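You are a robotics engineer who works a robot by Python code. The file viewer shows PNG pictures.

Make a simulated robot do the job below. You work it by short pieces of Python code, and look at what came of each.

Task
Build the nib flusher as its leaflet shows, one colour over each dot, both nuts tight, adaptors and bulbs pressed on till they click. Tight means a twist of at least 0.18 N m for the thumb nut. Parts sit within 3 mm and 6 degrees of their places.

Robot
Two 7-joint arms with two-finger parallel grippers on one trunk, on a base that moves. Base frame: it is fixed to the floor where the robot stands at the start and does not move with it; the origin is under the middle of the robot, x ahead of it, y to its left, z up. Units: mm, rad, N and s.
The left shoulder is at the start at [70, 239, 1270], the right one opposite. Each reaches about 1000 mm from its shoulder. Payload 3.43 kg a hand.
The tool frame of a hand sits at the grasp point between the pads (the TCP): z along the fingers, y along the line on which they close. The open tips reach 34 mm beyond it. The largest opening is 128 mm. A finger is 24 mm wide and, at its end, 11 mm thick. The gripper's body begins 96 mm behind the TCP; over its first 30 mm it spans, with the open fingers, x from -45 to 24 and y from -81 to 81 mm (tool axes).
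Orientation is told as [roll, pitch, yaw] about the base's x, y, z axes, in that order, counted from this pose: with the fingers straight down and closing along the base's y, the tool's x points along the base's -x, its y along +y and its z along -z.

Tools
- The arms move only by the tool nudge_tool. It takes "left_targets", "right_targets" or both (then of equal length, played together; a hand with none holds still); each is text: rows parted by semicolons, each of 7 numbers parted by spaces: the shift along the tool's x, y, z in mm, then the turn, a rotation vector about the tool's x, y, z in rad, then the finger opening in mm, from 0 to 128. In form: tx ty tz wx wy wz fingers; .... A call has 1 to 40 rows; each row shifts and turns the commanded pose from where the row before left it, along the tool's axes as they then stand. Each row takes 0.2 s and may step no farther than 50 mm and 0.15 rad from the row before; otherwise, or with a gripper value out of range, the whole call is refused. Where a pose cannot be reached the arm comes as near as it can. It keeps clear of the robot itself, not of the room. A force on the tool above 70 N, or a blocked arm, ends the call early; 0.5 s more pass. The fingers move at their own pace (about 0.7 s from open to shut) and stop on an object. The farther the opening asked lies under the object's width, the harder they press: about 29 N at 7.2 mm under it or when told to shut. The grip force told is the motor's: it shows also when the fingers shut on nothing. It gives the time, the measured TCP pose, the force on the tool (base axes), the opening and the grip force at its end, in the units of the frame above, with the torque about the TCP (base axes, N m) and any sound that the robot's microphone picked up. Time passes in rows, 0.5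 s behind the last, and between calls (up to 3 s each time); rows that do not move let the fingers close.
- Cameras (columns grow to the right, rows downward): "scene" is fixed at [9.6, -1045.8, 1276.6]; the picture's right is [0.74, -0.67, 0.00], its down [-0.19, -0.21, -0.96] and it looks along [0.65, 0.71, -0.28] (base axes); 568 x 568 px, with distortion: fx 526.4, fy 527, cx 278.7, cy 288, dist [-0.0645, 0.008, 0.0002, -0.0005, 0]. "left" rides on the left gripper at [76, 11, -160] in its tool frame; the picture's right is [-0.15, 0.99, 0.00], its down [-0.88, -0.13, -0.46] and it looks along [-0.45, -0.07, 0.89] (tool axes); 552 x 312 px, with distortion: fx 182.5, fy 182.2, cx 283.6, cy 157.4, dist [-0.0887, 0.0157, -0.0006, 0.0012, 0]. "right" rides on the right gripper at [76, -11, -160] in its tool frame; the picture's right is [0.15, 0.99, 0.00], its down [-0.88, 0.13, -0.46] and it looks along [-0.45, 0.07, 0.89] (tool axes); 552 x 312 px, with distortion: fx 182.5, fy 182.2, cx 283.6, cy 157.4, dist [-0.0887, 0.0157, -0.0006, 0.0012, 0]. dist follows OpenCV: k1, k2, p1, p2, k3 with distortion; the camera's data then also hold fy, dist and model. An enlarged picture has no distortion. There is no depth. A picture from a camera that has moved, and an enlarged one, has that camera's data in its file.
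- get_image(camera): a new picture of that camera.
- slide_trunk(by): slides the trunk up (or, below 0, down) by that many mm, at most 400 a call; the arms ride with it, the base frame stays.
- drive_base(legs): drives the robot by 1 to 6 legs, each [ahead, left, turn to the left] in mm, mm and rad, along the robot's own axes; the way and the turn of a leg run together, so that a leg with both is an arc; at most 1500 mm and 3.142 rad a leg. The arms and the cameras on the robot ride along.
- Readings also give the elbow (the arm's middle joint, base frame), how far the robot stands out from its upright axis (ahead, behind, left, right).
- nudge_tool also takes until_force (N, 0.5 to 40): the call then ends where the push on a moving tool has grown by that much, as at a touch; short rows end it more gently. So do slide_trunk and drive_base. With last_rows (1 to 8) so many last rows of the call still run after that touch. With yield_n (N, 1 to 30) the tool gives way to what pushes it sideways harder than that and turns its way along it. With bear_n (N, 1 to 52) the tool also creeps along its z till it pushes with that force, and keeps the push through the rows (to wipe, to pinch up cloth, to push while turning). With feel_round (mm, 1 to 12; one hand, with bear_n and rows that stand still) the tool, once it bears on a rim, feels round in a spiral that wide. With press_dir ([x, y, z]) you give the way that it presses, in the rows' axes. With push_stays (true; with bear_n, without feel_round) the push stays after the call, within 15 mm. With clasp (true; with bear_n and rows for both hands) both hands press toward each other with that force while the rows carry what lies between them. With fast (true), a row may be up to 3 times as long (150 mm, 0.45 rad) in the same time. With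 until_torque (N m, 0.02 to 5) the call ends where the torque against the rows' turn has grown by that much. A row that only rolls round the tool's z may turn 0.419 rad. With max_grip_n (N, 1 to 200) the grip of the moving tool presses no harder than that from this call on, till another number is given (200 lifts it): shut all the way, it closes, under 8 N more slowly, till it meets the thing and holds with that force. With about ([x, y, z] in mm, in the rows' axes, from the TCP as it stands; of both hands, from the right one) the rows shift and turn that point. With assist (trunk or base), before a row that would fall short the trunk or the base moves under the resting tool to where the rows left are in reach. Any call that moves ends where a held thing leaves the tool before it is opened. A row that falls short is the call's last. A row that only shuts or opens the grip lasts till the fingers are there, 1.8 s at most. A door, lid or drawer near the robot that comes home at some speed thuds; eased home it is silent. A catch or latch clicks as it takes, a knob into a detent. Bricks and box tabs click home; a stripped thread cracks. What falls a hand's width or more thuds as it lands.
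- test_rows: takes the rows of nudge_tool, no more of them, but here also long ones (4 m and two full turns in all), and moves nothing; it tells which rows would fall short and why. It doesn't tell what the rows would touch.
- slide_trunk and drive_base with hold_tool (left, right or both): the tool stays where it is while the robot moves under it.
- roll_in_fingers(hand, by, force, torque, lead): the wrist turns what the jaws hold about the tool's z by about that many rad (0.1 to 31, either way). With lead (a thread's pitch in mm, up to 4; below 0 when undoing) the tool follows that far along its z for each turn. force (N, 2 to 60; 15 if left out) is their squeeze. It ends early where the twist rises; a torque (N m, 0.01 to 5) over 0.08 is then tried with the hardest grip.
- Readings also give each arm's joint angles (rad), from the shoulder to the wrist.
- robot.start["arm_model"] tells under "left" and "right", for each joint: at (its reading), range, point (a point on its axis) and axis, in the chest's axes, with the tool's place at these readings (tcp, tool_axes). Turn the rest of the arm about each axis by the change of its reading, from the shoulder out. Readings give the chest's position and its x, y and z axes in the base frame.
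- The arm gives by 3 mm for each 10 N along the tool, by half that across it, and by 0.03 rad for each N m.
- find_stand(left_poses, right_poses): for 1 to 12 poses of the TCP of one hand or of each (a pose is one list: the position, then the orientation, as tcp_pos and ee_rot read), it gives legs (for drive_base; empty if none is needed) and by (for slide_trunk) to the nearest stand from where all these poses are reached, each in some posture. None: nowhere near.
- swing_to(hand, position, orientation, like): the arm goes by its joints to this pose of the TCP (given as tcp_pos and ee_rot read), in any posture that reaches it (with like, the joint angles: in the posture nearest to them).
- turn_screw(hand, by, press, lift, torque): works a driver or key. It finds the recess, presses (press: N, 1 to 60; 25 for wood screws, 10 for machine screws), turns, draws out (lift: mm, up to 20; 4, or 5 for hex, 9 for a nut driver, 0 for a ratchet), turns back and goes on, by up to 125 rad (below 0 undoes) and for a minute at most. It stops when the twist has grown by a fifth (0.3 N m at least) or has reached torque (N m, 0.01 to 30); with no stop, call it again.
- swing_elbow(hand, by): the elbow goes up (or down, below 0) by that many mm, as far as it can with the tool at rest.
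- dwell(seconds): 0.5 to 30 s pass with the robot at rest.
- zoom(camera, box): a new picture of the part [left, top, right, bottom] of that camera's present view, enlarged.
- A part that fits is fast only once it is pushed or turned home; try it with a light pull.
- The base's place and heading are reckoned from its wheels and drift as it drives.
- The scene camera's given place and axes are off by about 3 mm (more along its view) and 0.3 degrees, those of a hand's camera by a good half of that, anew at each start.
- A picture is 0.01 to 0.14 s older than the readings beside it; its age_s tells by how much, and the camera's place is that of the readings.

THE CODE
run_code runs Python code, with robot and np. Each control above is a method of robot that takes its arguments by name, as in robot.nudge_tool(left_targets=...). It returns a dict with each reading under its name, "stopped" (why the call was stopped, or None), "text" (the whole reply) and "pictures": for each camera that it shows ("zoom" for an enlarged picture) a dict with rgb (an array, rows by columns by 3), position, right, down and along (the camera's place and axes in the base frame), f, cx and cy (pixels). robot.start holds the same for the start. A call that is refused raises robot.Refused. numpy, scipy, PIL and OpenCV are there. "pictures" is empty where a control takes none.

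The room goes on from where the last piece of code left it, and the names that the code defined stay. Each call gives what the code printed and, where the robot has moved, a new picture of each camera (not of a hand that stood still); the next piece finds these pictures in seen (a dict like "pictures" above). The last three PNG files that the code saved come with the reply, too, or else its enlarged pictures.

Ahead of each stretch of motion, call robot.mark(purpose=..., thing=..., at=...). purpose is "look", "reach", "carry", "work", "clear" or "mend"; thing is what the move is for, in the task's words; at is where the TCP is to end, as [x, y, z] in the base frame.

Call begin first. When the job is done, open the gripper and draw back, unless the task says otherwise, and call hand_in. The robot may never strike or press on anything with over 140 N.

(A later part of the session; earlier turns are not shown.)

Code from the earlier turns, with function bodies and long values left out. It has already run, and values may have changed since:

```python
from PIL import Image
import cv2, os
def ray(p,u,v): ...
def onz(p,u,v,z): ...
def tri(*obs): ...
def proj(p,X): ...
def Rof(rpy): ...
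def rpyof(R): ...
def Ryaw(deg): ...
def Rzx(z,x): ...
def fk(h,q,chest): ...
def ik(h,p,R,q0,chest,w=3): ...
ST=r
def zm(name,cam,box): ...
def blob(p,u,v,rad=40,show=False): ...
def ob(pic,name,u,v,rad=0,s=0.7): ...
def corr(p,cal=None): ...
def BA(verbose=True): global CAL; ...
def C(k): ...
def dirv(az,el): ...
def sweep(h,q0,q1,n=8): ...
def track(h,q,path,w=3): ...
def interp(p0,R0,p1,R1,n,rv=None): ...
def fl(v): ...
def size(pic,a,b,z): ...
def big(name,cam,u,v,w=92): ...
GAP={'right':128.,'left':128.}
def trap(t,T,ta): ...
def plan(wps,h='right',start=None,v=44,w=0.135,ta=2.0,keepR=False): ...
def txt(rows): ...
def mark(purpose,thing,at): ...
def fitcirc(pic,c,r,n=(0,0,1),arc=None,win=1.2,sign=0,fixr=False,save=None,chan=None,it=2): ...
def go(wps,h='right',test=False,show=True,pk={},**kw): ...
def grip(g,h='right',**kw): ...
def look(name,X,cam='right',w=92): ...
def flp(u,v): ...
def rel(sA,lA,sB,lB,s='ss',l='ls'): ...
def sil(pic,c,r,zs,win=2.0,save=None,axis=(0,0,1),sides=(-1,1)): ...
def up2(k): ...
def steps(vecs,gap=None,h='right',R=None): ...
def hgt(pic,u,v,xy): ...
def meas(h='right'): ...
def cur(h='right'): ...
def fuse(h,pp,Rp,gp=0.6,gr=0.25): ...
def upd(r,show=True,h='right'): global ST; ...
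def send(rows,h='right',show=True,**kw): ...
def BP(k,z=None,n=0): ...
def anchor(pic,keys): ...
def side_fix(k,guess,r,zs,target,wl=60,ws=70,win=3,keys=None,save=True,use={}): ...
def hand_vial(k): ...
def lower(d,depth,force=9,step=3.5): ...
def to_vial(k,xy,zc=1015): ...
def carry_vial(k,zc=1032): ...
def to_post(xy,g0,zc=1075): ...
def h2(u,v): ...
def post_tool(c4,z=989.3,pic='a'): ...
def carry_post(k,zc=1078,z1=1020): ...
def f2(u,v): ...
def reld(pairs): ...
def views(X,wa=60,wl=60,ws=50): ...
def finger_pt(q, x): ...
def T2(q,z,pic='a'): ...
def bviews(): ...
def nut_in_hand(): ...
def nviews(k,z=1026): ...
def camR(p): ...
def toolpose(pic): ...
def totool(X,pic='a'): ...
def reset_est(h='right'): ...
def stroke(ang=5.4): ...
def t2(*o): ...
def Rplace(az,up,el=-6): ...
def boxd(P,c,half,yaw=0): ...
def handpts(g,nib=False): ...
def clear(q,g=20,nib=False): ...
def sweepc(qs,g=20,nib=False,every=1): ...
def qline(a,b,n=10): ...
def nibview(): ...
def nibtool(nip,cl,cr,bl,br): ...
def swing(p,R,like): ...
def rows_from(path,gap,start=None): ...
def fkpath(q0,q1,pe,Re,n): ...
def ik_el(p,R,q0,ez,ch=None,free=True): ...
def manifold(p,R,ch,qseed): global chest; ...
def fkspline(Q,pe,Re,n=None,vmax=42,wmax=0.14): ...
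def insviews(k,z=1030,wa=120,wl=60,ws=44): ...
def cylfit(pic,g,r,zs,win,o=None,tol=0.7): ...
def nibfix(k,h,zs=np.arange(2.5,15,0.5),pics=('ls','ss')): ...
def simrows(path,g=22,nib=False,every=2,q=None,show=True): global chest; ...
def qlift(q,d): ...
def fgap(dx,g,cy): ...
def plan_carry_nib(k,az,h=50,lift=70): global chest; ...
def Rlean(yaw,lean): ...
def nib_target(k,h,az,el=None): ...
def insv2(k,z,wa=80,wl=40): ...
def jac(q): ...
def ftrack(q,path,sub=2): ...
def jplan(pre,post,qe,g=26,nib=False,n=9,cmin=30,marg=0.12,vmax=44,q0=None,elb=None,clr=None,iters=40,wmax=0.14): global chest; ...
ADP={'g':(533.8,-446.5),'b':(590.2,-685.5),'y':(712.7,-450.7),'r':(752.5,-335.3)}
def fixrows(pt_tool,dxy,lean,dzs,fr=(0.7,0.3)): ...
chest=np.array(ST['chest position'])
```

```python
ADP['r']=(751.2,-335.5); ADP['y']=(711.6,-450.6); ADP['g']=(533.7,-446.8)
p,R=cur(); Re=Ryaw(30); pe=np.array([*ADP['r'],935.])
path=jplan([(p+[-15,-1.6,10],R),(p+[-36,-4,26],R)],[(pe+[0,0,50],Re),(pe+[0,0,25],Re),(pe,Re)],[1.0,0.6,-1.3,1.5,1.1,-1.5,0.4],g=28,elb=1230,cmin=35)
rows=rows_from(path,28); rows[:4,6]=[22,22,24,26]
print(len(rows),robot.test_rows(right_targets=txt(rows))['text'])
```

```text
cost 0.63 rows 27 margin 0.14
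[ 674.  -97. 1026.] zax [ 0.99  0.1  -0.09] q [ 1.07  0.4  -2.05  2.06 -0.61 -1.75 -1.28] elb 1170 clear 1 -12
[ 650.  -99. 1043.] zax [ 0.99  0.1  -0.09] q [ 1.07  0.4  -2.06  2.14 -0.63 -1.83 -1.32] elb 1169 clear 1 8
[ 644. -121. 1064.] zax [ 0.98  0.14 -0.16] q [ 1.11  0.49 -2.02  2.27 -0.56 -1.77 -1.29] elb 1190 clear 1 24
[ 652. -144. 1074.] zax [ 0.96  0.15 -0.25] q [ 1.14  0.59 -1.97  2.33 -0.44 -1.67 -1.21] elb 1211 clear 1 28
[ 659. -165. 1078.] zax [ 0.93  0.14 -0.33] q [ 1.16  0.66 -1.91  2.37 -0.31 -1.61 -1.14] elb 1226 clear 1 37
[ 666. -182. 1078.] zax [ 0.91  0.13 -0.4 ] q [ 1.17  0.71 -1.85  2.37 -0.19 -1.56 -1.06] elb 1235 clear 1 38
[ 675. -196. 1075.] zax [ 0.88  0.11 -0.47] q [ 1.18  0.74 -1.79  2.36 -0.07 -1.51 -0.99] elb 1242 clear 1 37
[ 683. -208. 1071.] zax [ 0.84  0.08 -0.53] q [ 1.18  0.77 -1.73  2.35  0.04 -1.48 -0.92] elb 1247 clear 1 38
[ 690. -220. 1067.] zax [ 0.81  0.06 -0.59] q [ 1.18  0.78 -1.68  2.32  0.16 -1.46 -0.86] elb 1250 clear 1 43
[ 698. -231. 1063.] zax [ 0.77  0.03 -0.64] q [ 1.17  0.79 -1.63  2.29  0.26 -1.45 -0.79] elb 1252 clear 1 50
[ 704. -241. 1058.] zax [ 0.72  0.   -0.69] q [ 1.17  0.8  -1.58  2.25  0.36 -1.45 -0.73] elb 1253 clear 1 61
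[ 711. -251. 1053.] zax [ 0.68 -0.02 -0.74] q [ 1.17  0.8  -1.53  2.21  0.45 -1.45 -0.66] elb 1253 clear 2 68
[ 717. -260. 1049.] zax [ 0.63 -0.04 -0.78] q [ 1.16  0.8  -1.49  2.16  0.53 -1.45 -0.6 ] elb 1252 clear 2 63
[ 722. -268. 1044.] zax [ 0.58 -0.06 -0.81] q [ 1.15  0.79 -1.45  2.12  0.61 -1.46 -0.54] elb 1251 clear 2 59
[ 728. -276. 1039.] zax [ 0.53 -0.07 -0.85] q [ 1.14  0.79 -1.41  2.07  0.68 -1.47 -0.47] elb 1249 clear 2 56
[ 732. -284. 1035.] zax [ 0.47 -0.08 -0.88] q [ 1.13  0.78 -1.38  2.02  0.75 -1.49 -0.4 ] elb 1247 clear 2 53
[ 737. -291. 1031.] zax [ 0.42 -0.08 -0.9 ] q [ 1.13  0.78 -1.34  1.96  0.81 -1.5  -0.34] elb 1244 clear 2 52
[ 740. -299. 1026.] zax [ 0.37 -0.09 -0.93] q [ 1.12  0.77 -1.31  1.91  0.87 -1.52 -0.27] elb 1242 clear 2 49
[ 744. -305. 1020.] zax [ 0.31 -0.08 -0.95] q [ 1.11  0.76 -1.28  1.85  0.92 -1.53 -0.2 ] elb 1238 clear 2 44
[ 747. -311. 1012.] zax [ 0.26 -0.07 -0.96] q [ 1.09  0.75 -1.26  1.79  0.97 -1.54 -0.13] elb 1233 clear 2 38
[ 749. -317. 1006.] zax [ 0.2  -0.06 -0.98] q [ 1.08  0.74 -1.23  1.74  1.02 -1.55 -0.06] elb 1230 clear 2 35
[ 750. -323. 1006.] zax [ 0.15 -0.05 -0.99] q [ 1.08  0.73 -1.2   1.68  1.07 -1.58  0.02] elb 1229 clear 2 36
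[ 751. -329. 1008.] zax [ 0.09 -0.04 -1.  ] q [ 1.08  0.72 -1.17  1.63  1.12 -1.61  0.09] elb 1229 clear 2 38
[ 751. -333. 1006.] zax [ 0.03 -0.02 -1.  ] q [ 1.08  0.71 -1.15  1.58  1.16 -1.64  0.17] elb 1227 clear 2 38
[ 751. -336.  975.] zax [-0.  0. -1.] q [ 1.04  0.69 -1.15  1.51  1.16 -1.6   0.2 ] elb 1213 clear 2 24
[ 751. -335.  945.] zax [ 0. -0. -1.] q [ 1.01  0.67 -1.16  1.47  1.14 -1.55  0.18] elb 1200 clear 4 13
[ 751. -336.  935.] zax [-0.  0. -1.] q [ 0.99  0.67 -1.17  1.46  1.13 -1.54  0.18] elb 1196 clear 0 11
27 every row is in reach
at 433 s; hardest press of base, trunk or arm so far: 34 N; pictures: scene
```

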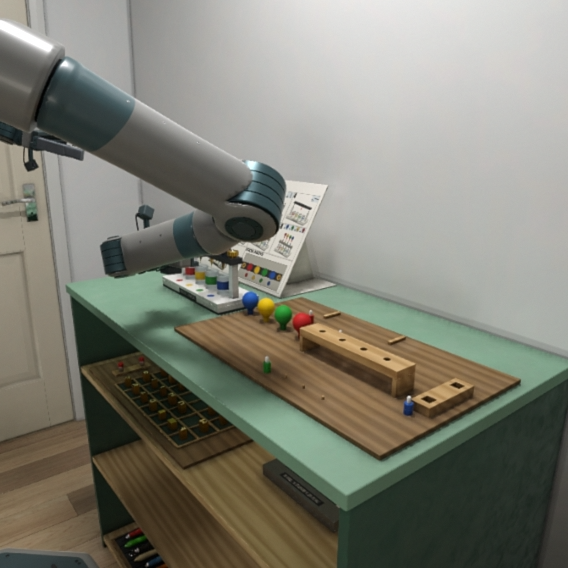

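```python
mark('reach','red adaptor',pe)
send(rows)
print(cur()[0]-pe, ST['right_elbow'])
def adview(z=32,w=90):
    p,R=meas(); look('a',p+R@[0,0,z],w=w); o=up2('a')
    pp,RR=toolpose('a')
    for zz in (890,907.5,916.3):
        u,v=proj(C('a'),pp+RR@[0,0,pp[2]-zz]); cv2.circle(o,(int(2*u+.5),int(2*v+.5)),2,(255,0,255),-1)
    Image.fromarray(o).save('c1.png')
adview()
```

```text
t 438.4 | pos [750.5, -335.1, 935.4] rot [ 0.    0.06 29.97] F [-0.3, 0.5, 0.3] T [-0.01, -0.02, 0.0] gap 27.8 grip 0.0 q [ 0.91  0.63 -1.01  1.46  1.04 -1.62  0.14]
    ['hardest press of base, trunk or arm so far: 34 N', 'stops so far: 1']
[-0.49  0.28  0.28] [462.7, -521.6, 1172.0]
at 438 s; hardest press of base, trunk or arm so far: 34 N; pictures: scene, right, c1.png
```

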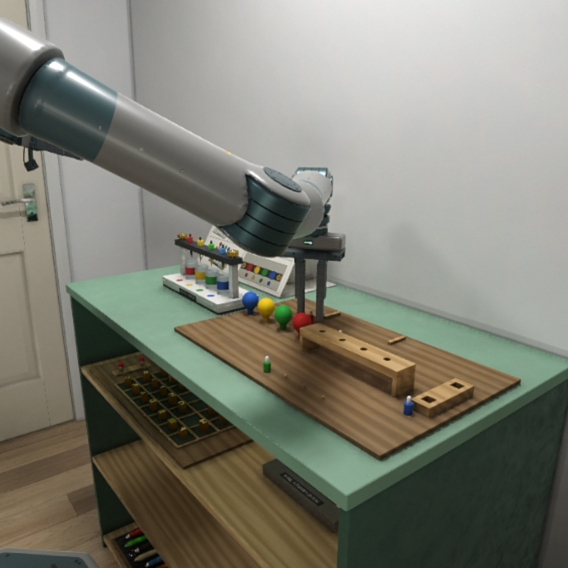

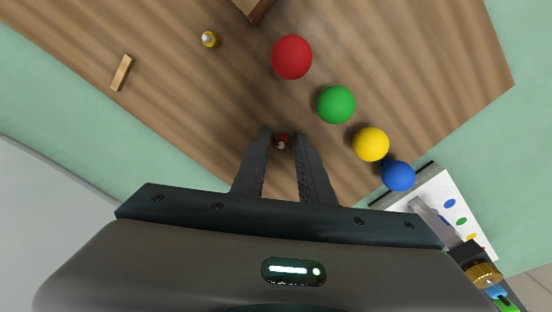

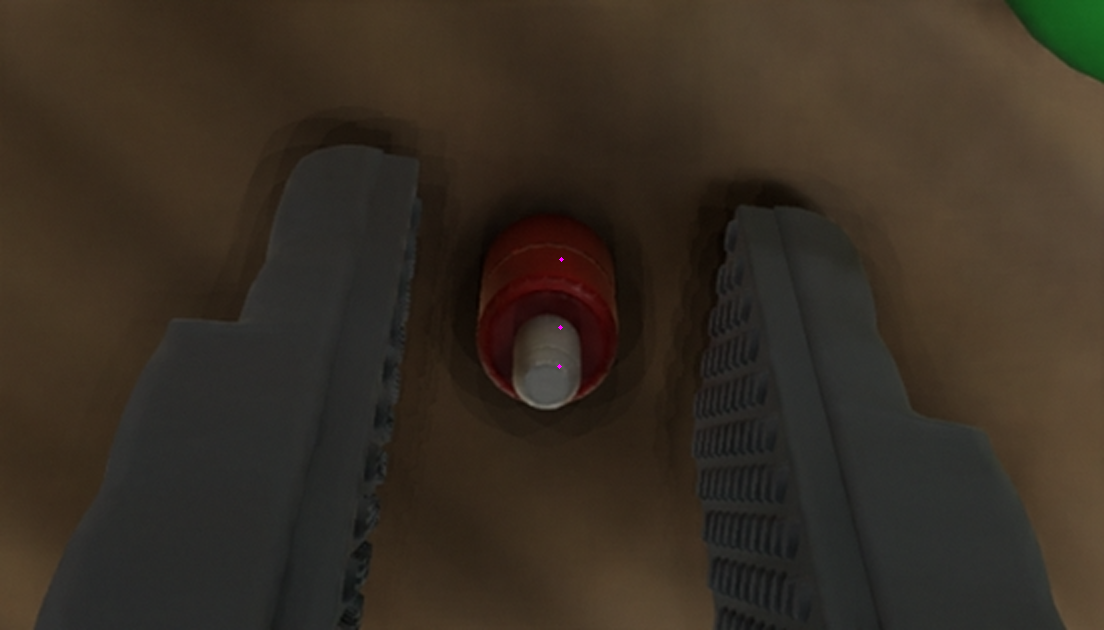

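```python
BUL={'b':(694,-210),'y':(689.5,-267),'g':(684.6,-324),'r':(680.6,-381.3)}
for k in 'rgyb': look('bu'+k,[*BUL[k],921],w=90)
look('bus',[687,-295,915],'scene',w=80)
t=T2((547,385),916.3); print(t)
dz=cur()[0][2]-929.5
mark('reach','red adaptor',cur()[0]+cur()[1]@[t[0],t[1],dz])
send([[t[0]*.7,t[1]*.7,dz*.5,0,0,0,25],[t[0]*.3,t[1]*.3,dz*.5,0,0,0,21],[0,0,0,0,0,0,21],[0,0,0,0,0,0,3]])
adview()
Image.fromarray(up2('bus')).save('c2.png')
```

```text
[-1.93 -0.84 18.71]
t 439.6 | pos [753.1, -332.9, 929.6] rot [-0.11  0.17 29.97] F [-0.1, 0.3, -0.1] T [-0.02, 0.0, 0.04] gap 11.7 grip 23.8 q [ 0.91  0.62 -1.02  1.44  1.03 -1.62  0.13]
    ['hardest press of base, trunk or arm so far: 34 N', 'stops so far: 1']
at 440 s; hardest press of base, trunk or arm so far: 34 N; pictures: scene, right, c1.png, c2.png
```

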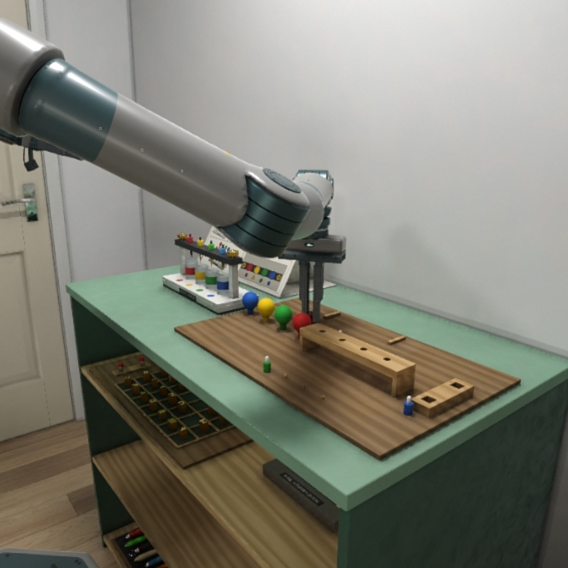

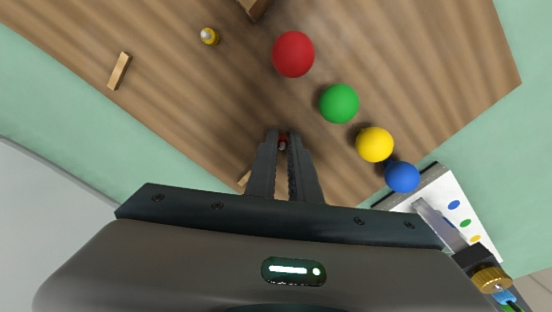

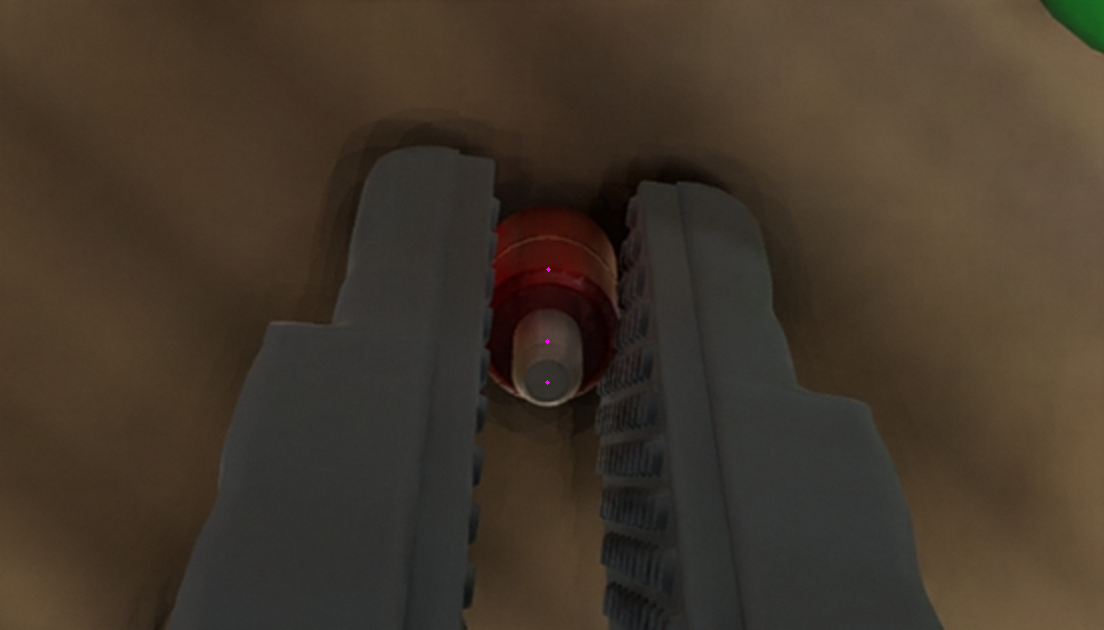

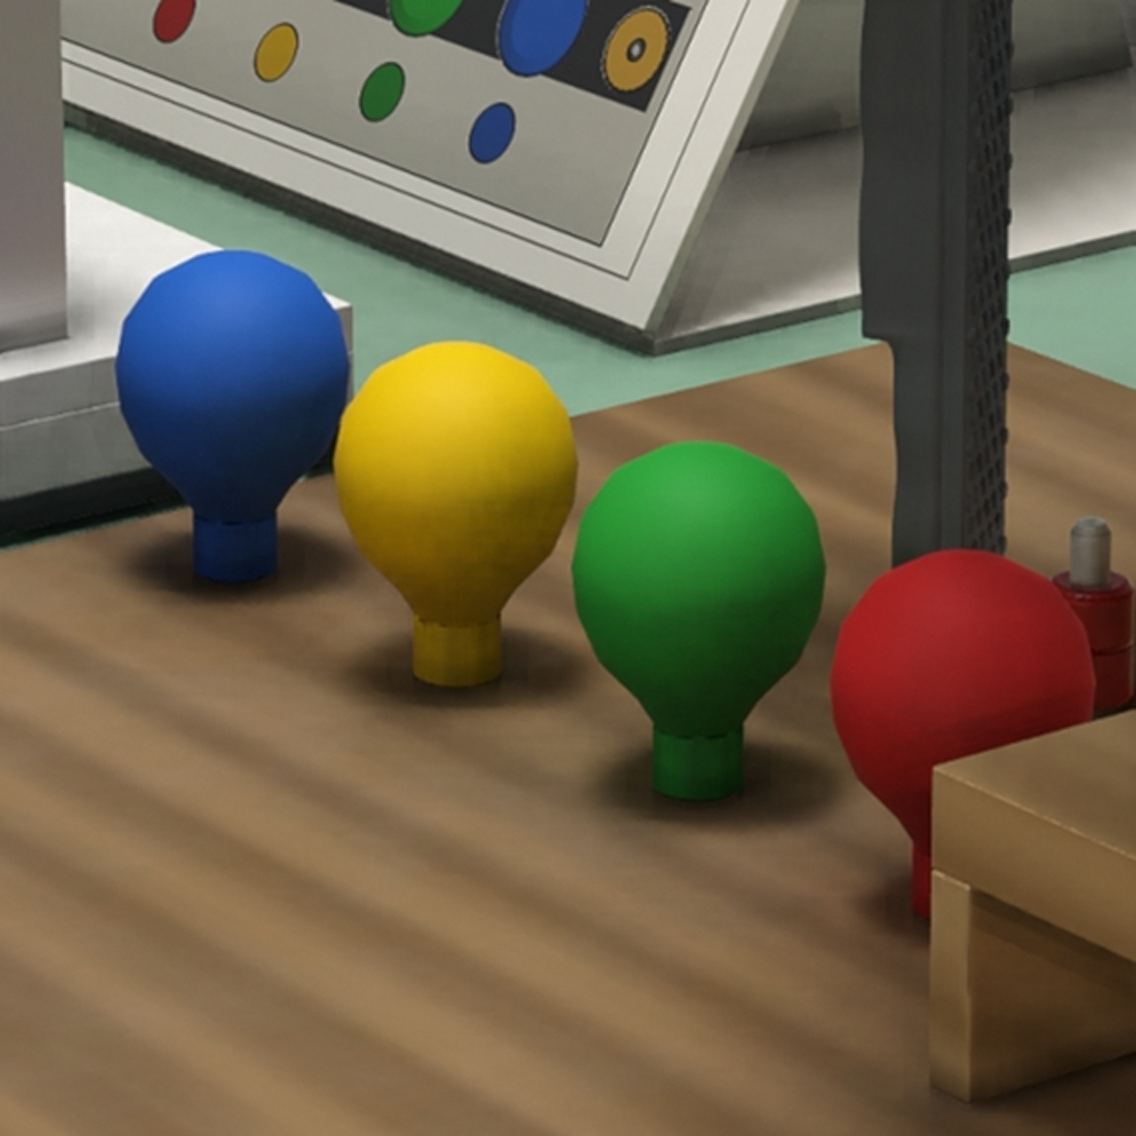

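```python
HELD=[]
_hp=handpts if '_hp' not in globals() else _hp
def handpts(g,nib=False):
    P=_hp(g,False)
    return np.vstack([P,HELD]) if nib and len(HELD) else P
HELD=[[0,0,41]]
p,R=cur(); BOT=p[2]-890; Rt=Ryaw(-55); pt=BP('r',1033+BOT)
path=jplan([(p+[0,0,20],R),(p+[0,0,42],R)],[(pt+[0,-4,30],Rt),(pt+[0,0,14],Rt),(pt,Rt)],[1.33,-0.03,-1.43,1.22,1.3,-1.66,2.2],g=13,nib=True,elb=1280,cmin=32)
rows=rows_from(path,0); print(len(rows),robot.test_rows(right_targets=txt(rows))['text'])
```

```text
cost 0.63 rows 19 margin 0.09
[ 753. -334.  939.] zax [-0. -0. -1.] q [ 0.92  0.63 -1.01  1.45  1.04 -1.63  0.14] elb 1175 clear 4 -5
[ 753. -334.  969.] zax [ 0. -0. -1.] q [ 0.95  0.64 -1.    1.49  1.07 -1.68  0.16] elb 1187 clear 4 18
[ 753. -322.  993.] zax [-0.02  0.08 -1.  ] q [ 0.97  0.64 -0.94  1.49  1.14 -1.71  0.22] elb 1191 clear 2 37
[ 754. -306.  998.] zax [-0.05  0.17 -0.98] q [ 0.95  0.62 -0.89  1.46  1.21 -1.7   0.29] elb 1186 clear 2 41
[ 756. -288. 1007.] zax [-0.07  0.26 -0.96] q [ 0.94  0.6  -0.85  1.43  1.27 -1.7   0.38] elb 1182 clear 2 50
[ 757. -266. 1024.] zax [-0.11  0.33 -0.94] q [ 0.95  0.56 -0.81  1.41  1.33 -1.72  0.49] elb 1182 clear 2 61
[ 758. -242. 1040.] zax [-0.14  0.4  -0.91] q [ 0.97  0.52 -0.78  1.38  1.38 -1.74  0.61] elb 1182 clear 1 59
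[ 759. -214. 1054.] zax [-0.18  0.44 -0.88] q [ 0.98  0.48 -0.76  1.34  1.42 -1.76  0.75] elb 1183 clear 1 36
[ 759. -183. 1069.] zax [-0.21  0.47 -0.86] q [ 1.01  0.42 -0.75  1.31  1.44 -1.79  0.91] elb 1186 clear 1 32
[ 757. -149. 1082.] zax [-0.25  0.47 -0.84] q [ 1.03  0.36 -0.76  1.28  1.45 -1.81  1.08] elb 1191 clear 1 32
[ 754. -112. 1091.] zax [-0.28  0.45 -0.85] q [ 1.06  0.29 -0.78  1.26  1.44 -1.83  1.26] elb 1198 clear 1 37
[ 749.  -75. 1098.] zax [-0.29  0.4  -0.87] q [ 1.1   0.22 -0.82  1.24  1.41 -1.85  1.44] elb 1206 clear 1 41
[ 743.  -40. 1103.] zax [-0.28  0.33 -0.9 ] q [ 1.13  0.15 -0.86  1.22  1.37 -1.87  1.61] elb 1217 clear 1 46
[ 738.   -8. 1106.] zax [-0.25  0.25 -0.93] q [ 1.16  0.08 -0.91  1.22  1.3  -1.88  1.77] elb 1227 clear 1 47
[ 734.   21. 1103.] zax [-0.19  0.17 -0.97] q [ 1.18  0.01 -0.97  1.22  1.23 -1.89  1.9 ] elb 1235 clear 1 43
[ 731.   40. 1112.] zax [-0.1   0.08 -0.99] q [ 1.22 -0.03 -1.02  1.24  1.15 -1.91  2.02] elb 1247 clear 1 51
[ 728.   60. 1110.] zax [-0.01  0.   -1.  ] q [ 1.23 -0.08 -1.08  1.26  1.07 -1.91  2.12] elb 1253 clear 1 49
[ 728.   68. 1082.] zax [-0.  0. -1.] q [ 1.2  -0.09 -1.11  1.23  1.03 -1.87  2.11] elb 1240 clear 1 21
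[ 728.   68. 1073.] zax [-0. -0. -1.] q [ 1.19 -0.09 -1.12  1.23  1.02 -1.86  2.11] elb 1235 clear 1 11
19 every row is in reach
at 440 s; hardest press of base, trunk or arm so far: 34 N; pictures: scene
```

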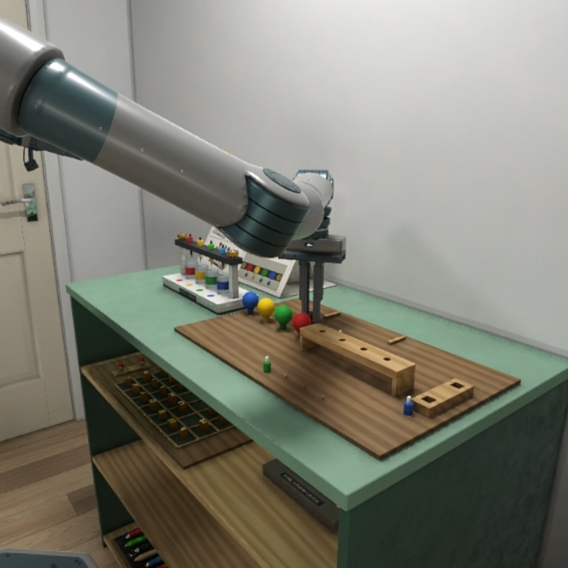

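```python
mark('carry','red adaptor',BP('r',1017+BOT))
r=robot.slide_trunk(by=75,hold_tool='left'); upd(r); reset_est()
print(r['left_tcp_pos'],r['left_ee_rot'],r['chest position'],r['right_elbow'],GAP)
p,R=cur()
path=jplan([],[(pt+[0,-4,28],Rt),(pt+[0,0,13],Rt),(pt,Rt)],[1.0,-0.03,-1.1,1.22,1.1,-1.66,2.2],g=13,nib=True,cmin=30)
rows=rows_from(path,0); print(len(rows),robot.test_rows(right_targets=txt(rows))['text'])
```

```text
t 441.4 | pos [753.7, -335.4, 1003.8] rot [-0.11  0.17 29.97] F [-0.4, -0.5, -0.3] T [0.01, -0.01, 0.0] gap 11.7 grip 24.4 q [ 0.92  0.63 -1.03  1.44  1.05 -1.61  0.14]
    ['hardest press of base, trunk or arm so far: 34 N', 'stops so far: 1']
[551.3, 233.5, 1228.9] [0.0, -1.324, -1.015] [101.5, -49.2, 1450.4] [462.4, -522.4, 1246.3] {'right': 11.7, 'left': 128.0}
cost 0.46 rows 14 margin 0.09
[ 754. -328. 1007.] zax [-0.01  0.01 -1.  ] q [ 0.93  0.62 -1.03  1.44  1.05 -1.62  0.17] elb 1246 clear 2 46
[ 757. -304. 1016.] zax [-0.02  0.04 -1.  ] q [ 0.93  0.58 -1.    1.43  1.07 -1.65  0.27] elb 1244 clear 2 53
[ 759. -268. 1030.] zax [-0.04  0.08 -1.  ] q [ 0.94  0.52 -0.98  1.42  1.09 -1.68  0.43] elb 1242 clear 2 66
[ 762. -229. 1045.] zax [-0.06  0.11 -0.99] q [ 0.96  0.46 -0.95  1.4   1.1  -1.72  0.6 ] elb 1241 clear 1 55
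[ 764. -189. 1059.] zax [-0.08  0.13 -0.99] q [ 0.98  0.38 -0.93  1.38  1.1  -1.76  0.77] elb 1241 clear 1 28
[ 764. -148. 1073.] zax [-0.08  0.14 -0.99] q [ 1.    0.31 -0.92  1.36  1.08 -1.79  0.95] elb 1243 clear 1 29
[ 761. -107. 1085.] zax [-0.09  0.13 -0.99] q [ 1.01  0.23 -0.92  1.34  1.05 -1.82  1.13] elb 1245 clear 1 33
[ 756.  -68. 1092.] zax [-0.09  0.12 -0.99] q [ 1.02  0.15 -0.92  1.31  1.02 -1.84  1.31] elb 1246 clear 1 35
[ 749.  -30. 1098.] zax [-0.09  0.1  -0.99] q [ 1.03  0.07 -0.92  1.29  0.98 -1.87  1.49] elb 1248 clear 1 37
[ 741.    6. 1100.] zax [-0.07  0.08 -0.99] q [ 1.03 -0.   -0.94  1.26  0.92 -1.88  1.66] elb 1250 clear 1 39
[ 734.   35. 1103.] zax [-0.04  0.04 -1.  ] q [ 1.04 -0.07 -0.95  1.24  0.86 -1.89  1.82] elb 1252 clear 1 41
[ 729.   57. 1109.] zax [-0.01  0.01 -1.  ] q [ 1.04 -0.12 -0.96  1.23  0.8  -1.92  1.98] elb 1255 clear 1 47
[ 728.   68. 1083.] zax [-0.  0. -1.] q [ 1.02 -0.14 -0.99  1.18  0.77 -1.87  1.98] elb 1247 clear 1 21
[ 728.   68. 1073.] zax [ 0.  0. -1.] q [ 1.01 -0.14 -0.99  1.17  0.76 -1.85  1.98] elb 1243 clear 1 11
14 every row is in reach
at 441 s; hardest press of base, trunk or arm so far: 34 N; pictures: scene, right
```

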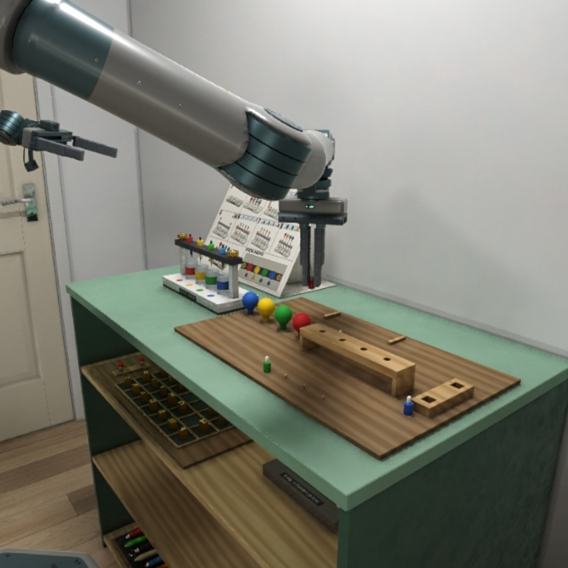

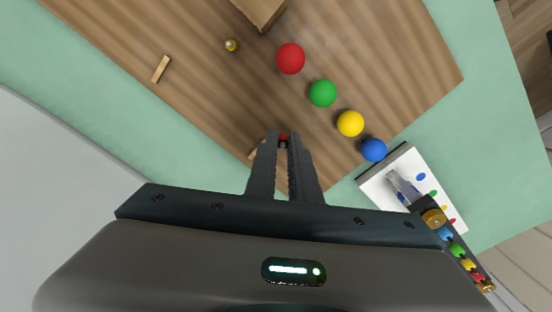

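```python
send(rows)
print(cur()[0]-pt, ST['right_elbow'])
def adviews(k,z=1030,wl=46,ws=30,wa=80):
    X=BP(k,z); look('a',X,w=wa); look('ls',X,'left',wl); look('ss',X,'scene',ws)
    Image.fromarray(up2('a')).save('c1.png'); Image.fromarray(up2('ls')[::-1,::-1]).save('c2.png'); Image.fromarray(up2('ss')).save('c3.png')
adviews('r',1027,wl=56)
```

```text
t 444.8 | pos [727.5, 68.6, 1075.5] rot [  0.34   0.4  -54.83] F [0.0, 0.7, -0.8] T [-0.02, -0.02, -0.03] gap 11.7 grip 24.2 q [ 1.09 -0.09 -1.16  1.18  0.95 -1.75  2.07]
    ['hardest press of base, trunk or arm so far: 34 N', 'stops so far: 1']
[-0.13  0.68  2.07] [549.8, -221.0, 1267.7]
at 445 s; hardest press of base, trunk or arm so far: 34 N; pictures: scene, right, c1.png, c2.png, c3.png
```

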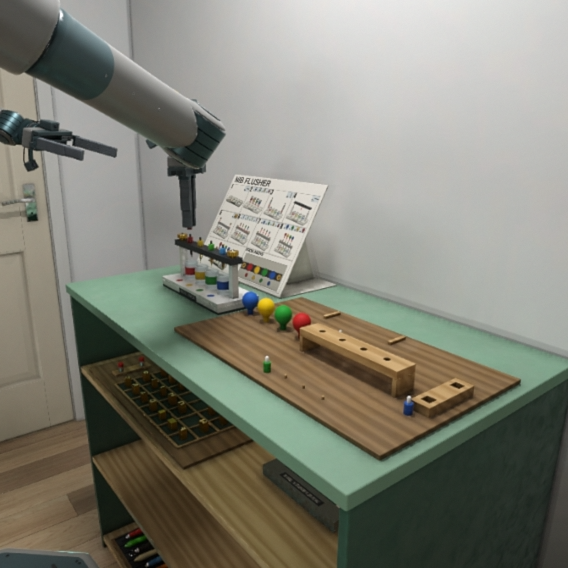

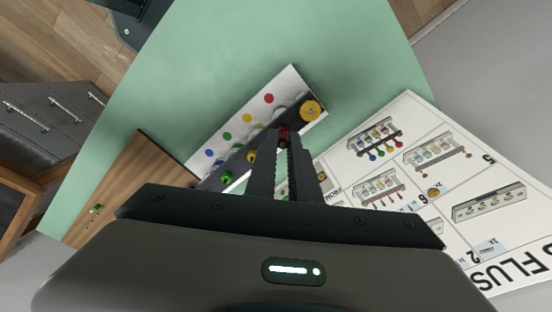

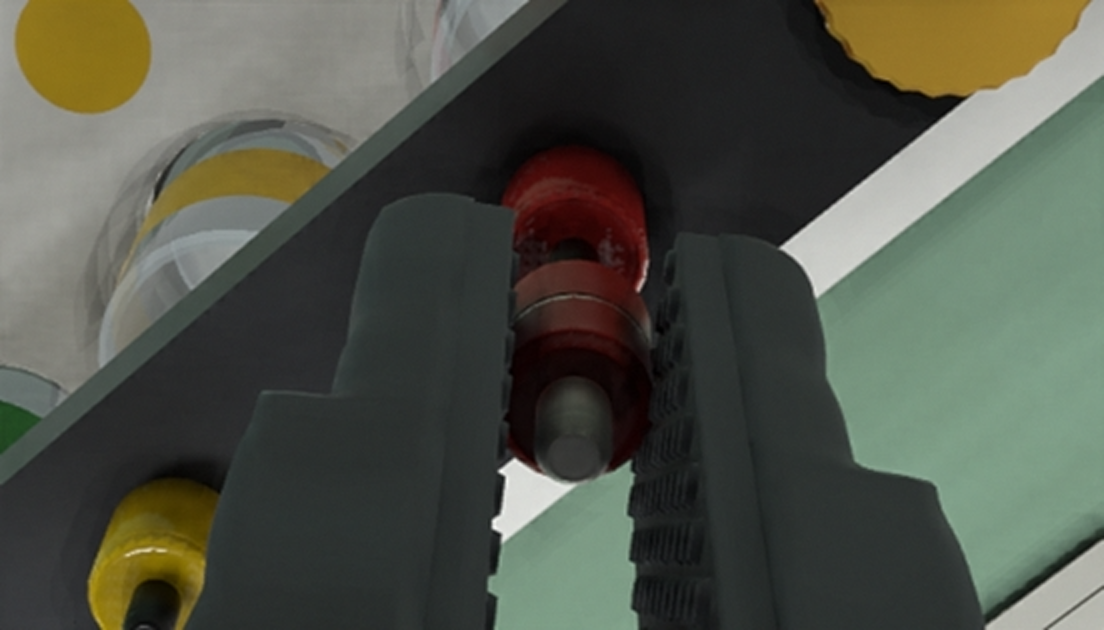

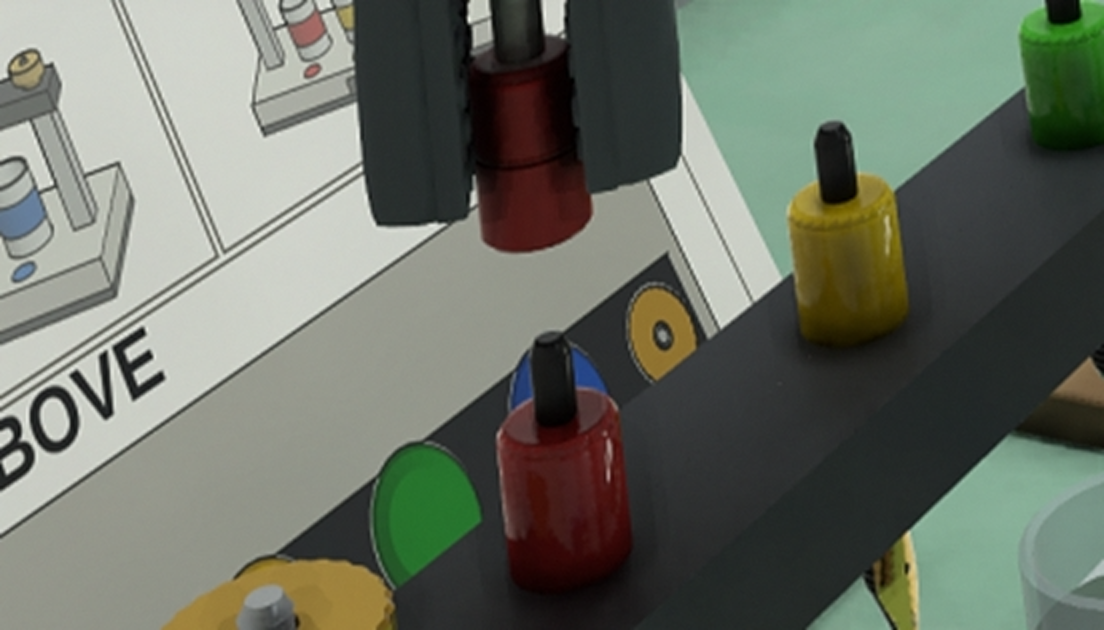

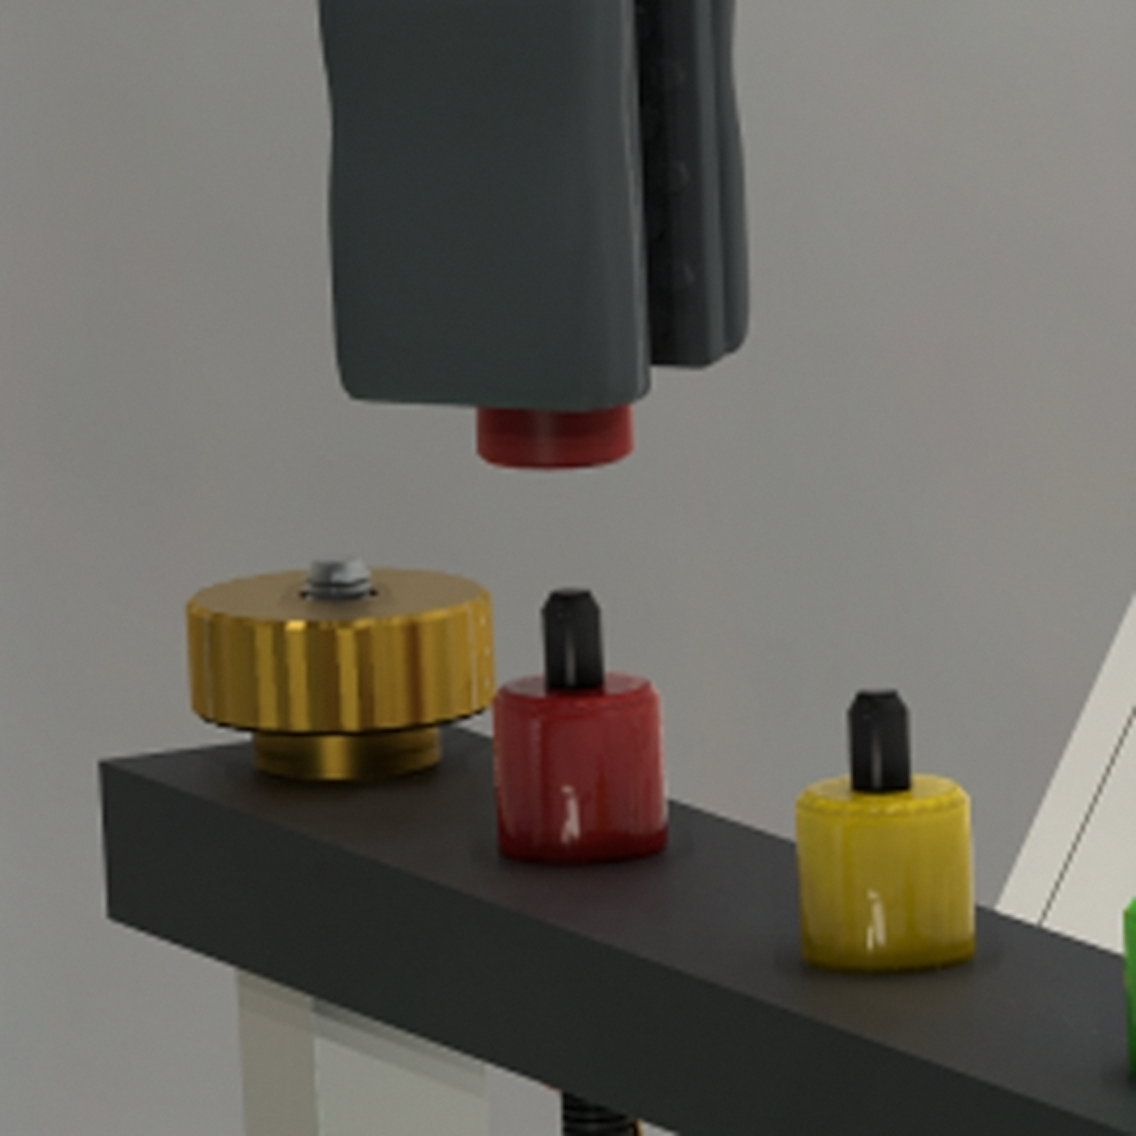

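```python
m=reld([('ls',(551,339),(537.5,225)),('ss',(571,594),(556,452))])
```

```text
target [ 728.5    67.59 1023.87] [0.0, 0.0] held [ 728.18   68.22 1035.82] [0.0, 0.0] move [  0.32  -0.63 -11.95]
at 445 s; hardest press of base, trunk or arm so far: 34 N; pictures: none, as the robot has not moved
```

```python
send(steps([[m[0]*.7,m[1]*.7,-4],[m[0]*.3,m[1]*.3,-4],[0,0,-2.3]]),until_force=3)
adviews('r',1025,wl=46)
```

```text
t 445.8 | pos [728.4, 69.1, 1064.4] rot [  0.34   0.29 -54.83] F [0.4, 0.6, 0.9] T [-0.01, 0.02, -0.01] gap 11.7 grip 24.1 q [ 1.08 -0.09 -1.17  1.16  0.94 -1.73  2.05]
    ['hardest press of base, trunk or arm so far: 34 N', 'stops so far: 1']
at 446 s; hardest press of base, trunk or arm so far: 34 N; pictures: scene, right, c1.png, c2.png, c3.png
```

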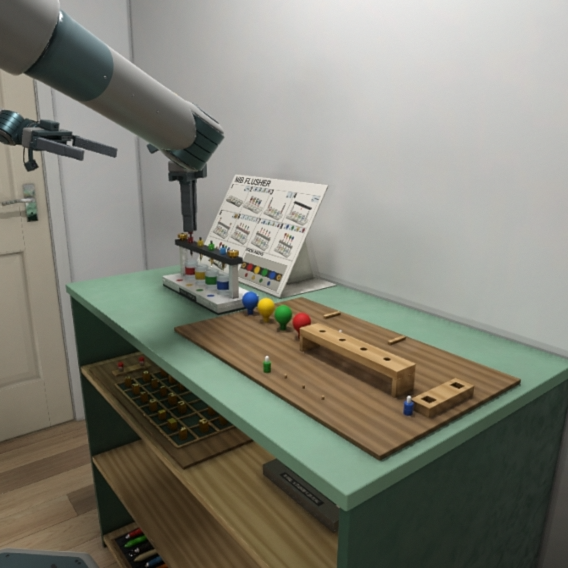

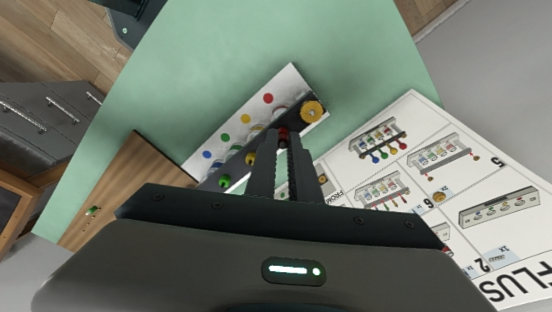

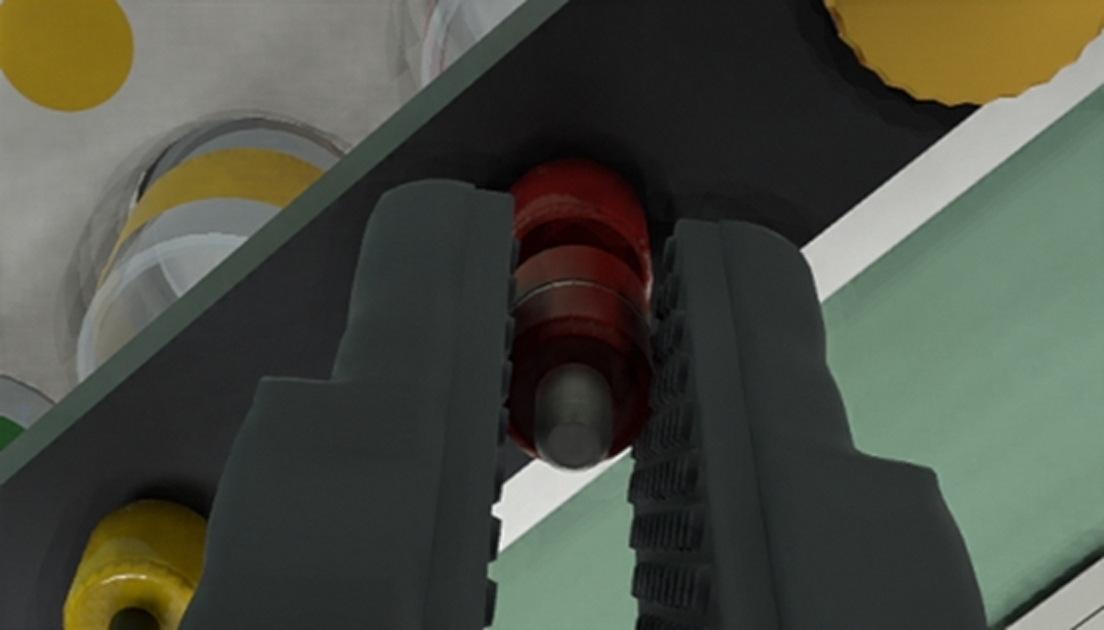

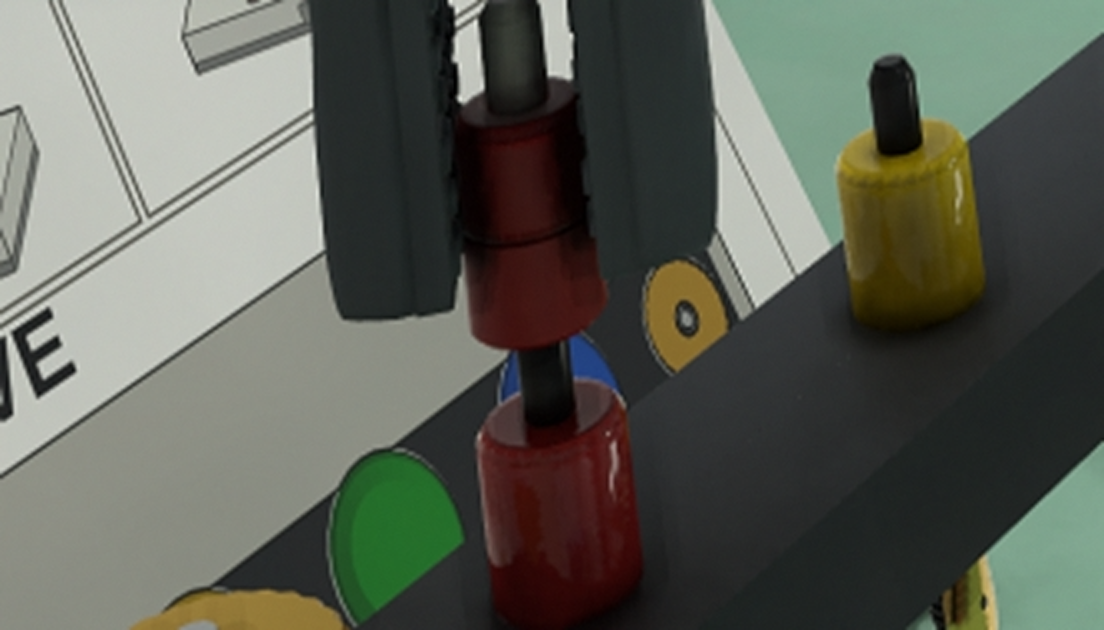

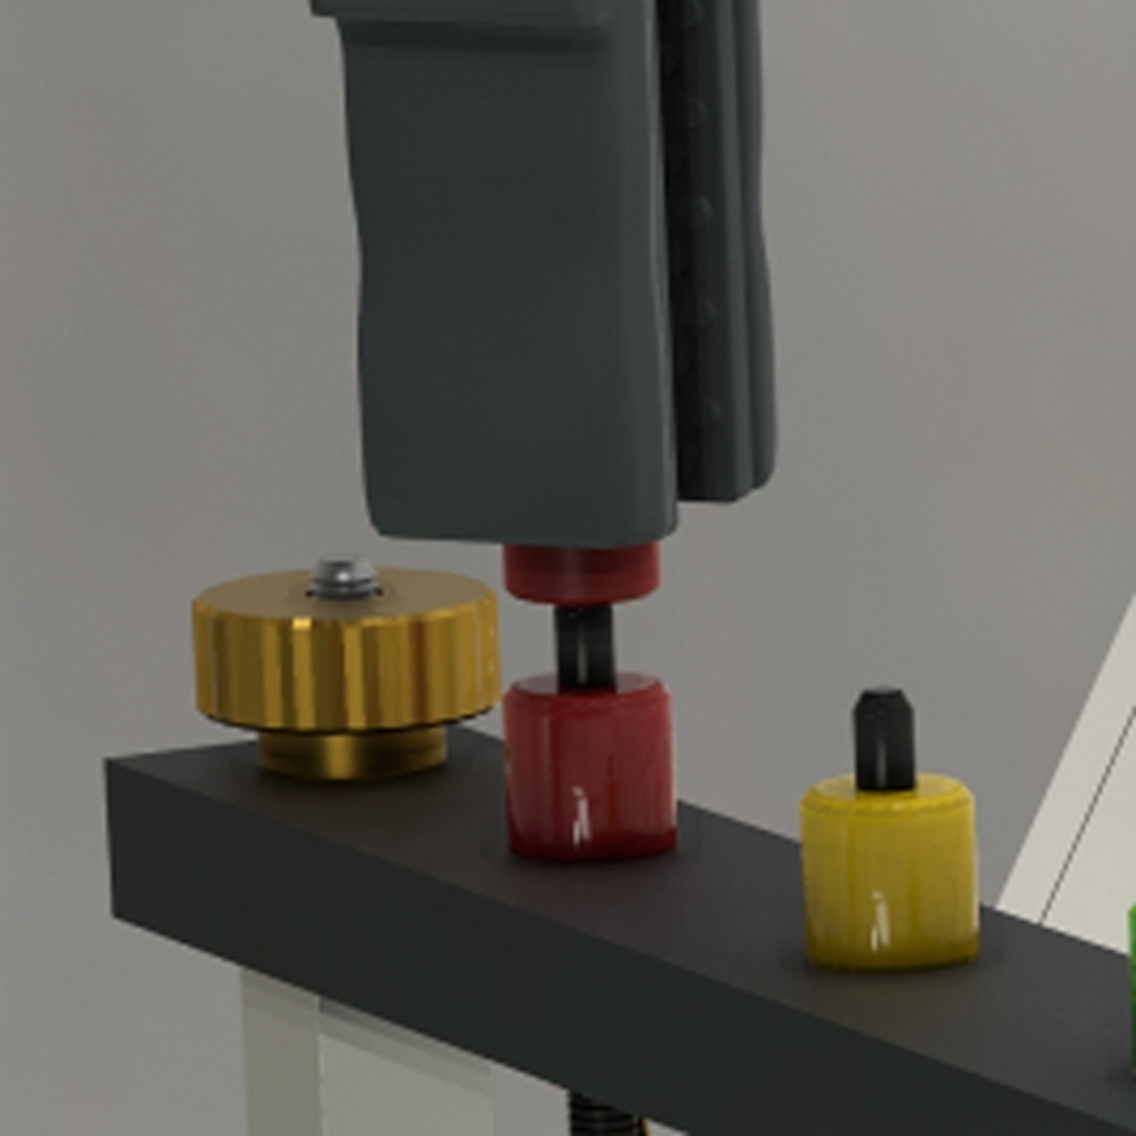

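```python
mark('work','red adaptor',cur()[0]-[0,0,8.5])
r=send(steps([[0,0,-2.5]]*3+[[0,0,-2]]*4),until_force=20)
adviews('r',1020,wl=46)
```

```text
t 447.5 | pos [728.3, 67.9, 1055.1] rot [  0.52   0.4  -54.89] F [-1.0, -0.7, 13.9] T [-0.02, 0.05, -0.01] gap 11.7 grip 24.2 q [ 1.07 -0.09 -1.17  1.15  0.93 -1.71  2.04]
    ['heard: snap', 'hardest press of base, trunk or arm so far: 34 N', 'stops so far: 1']
at 447 s; hardest press of base, trunk or arm so far: 34 N; pictures: scene, right, c1.png, c2.png, c3.png
```

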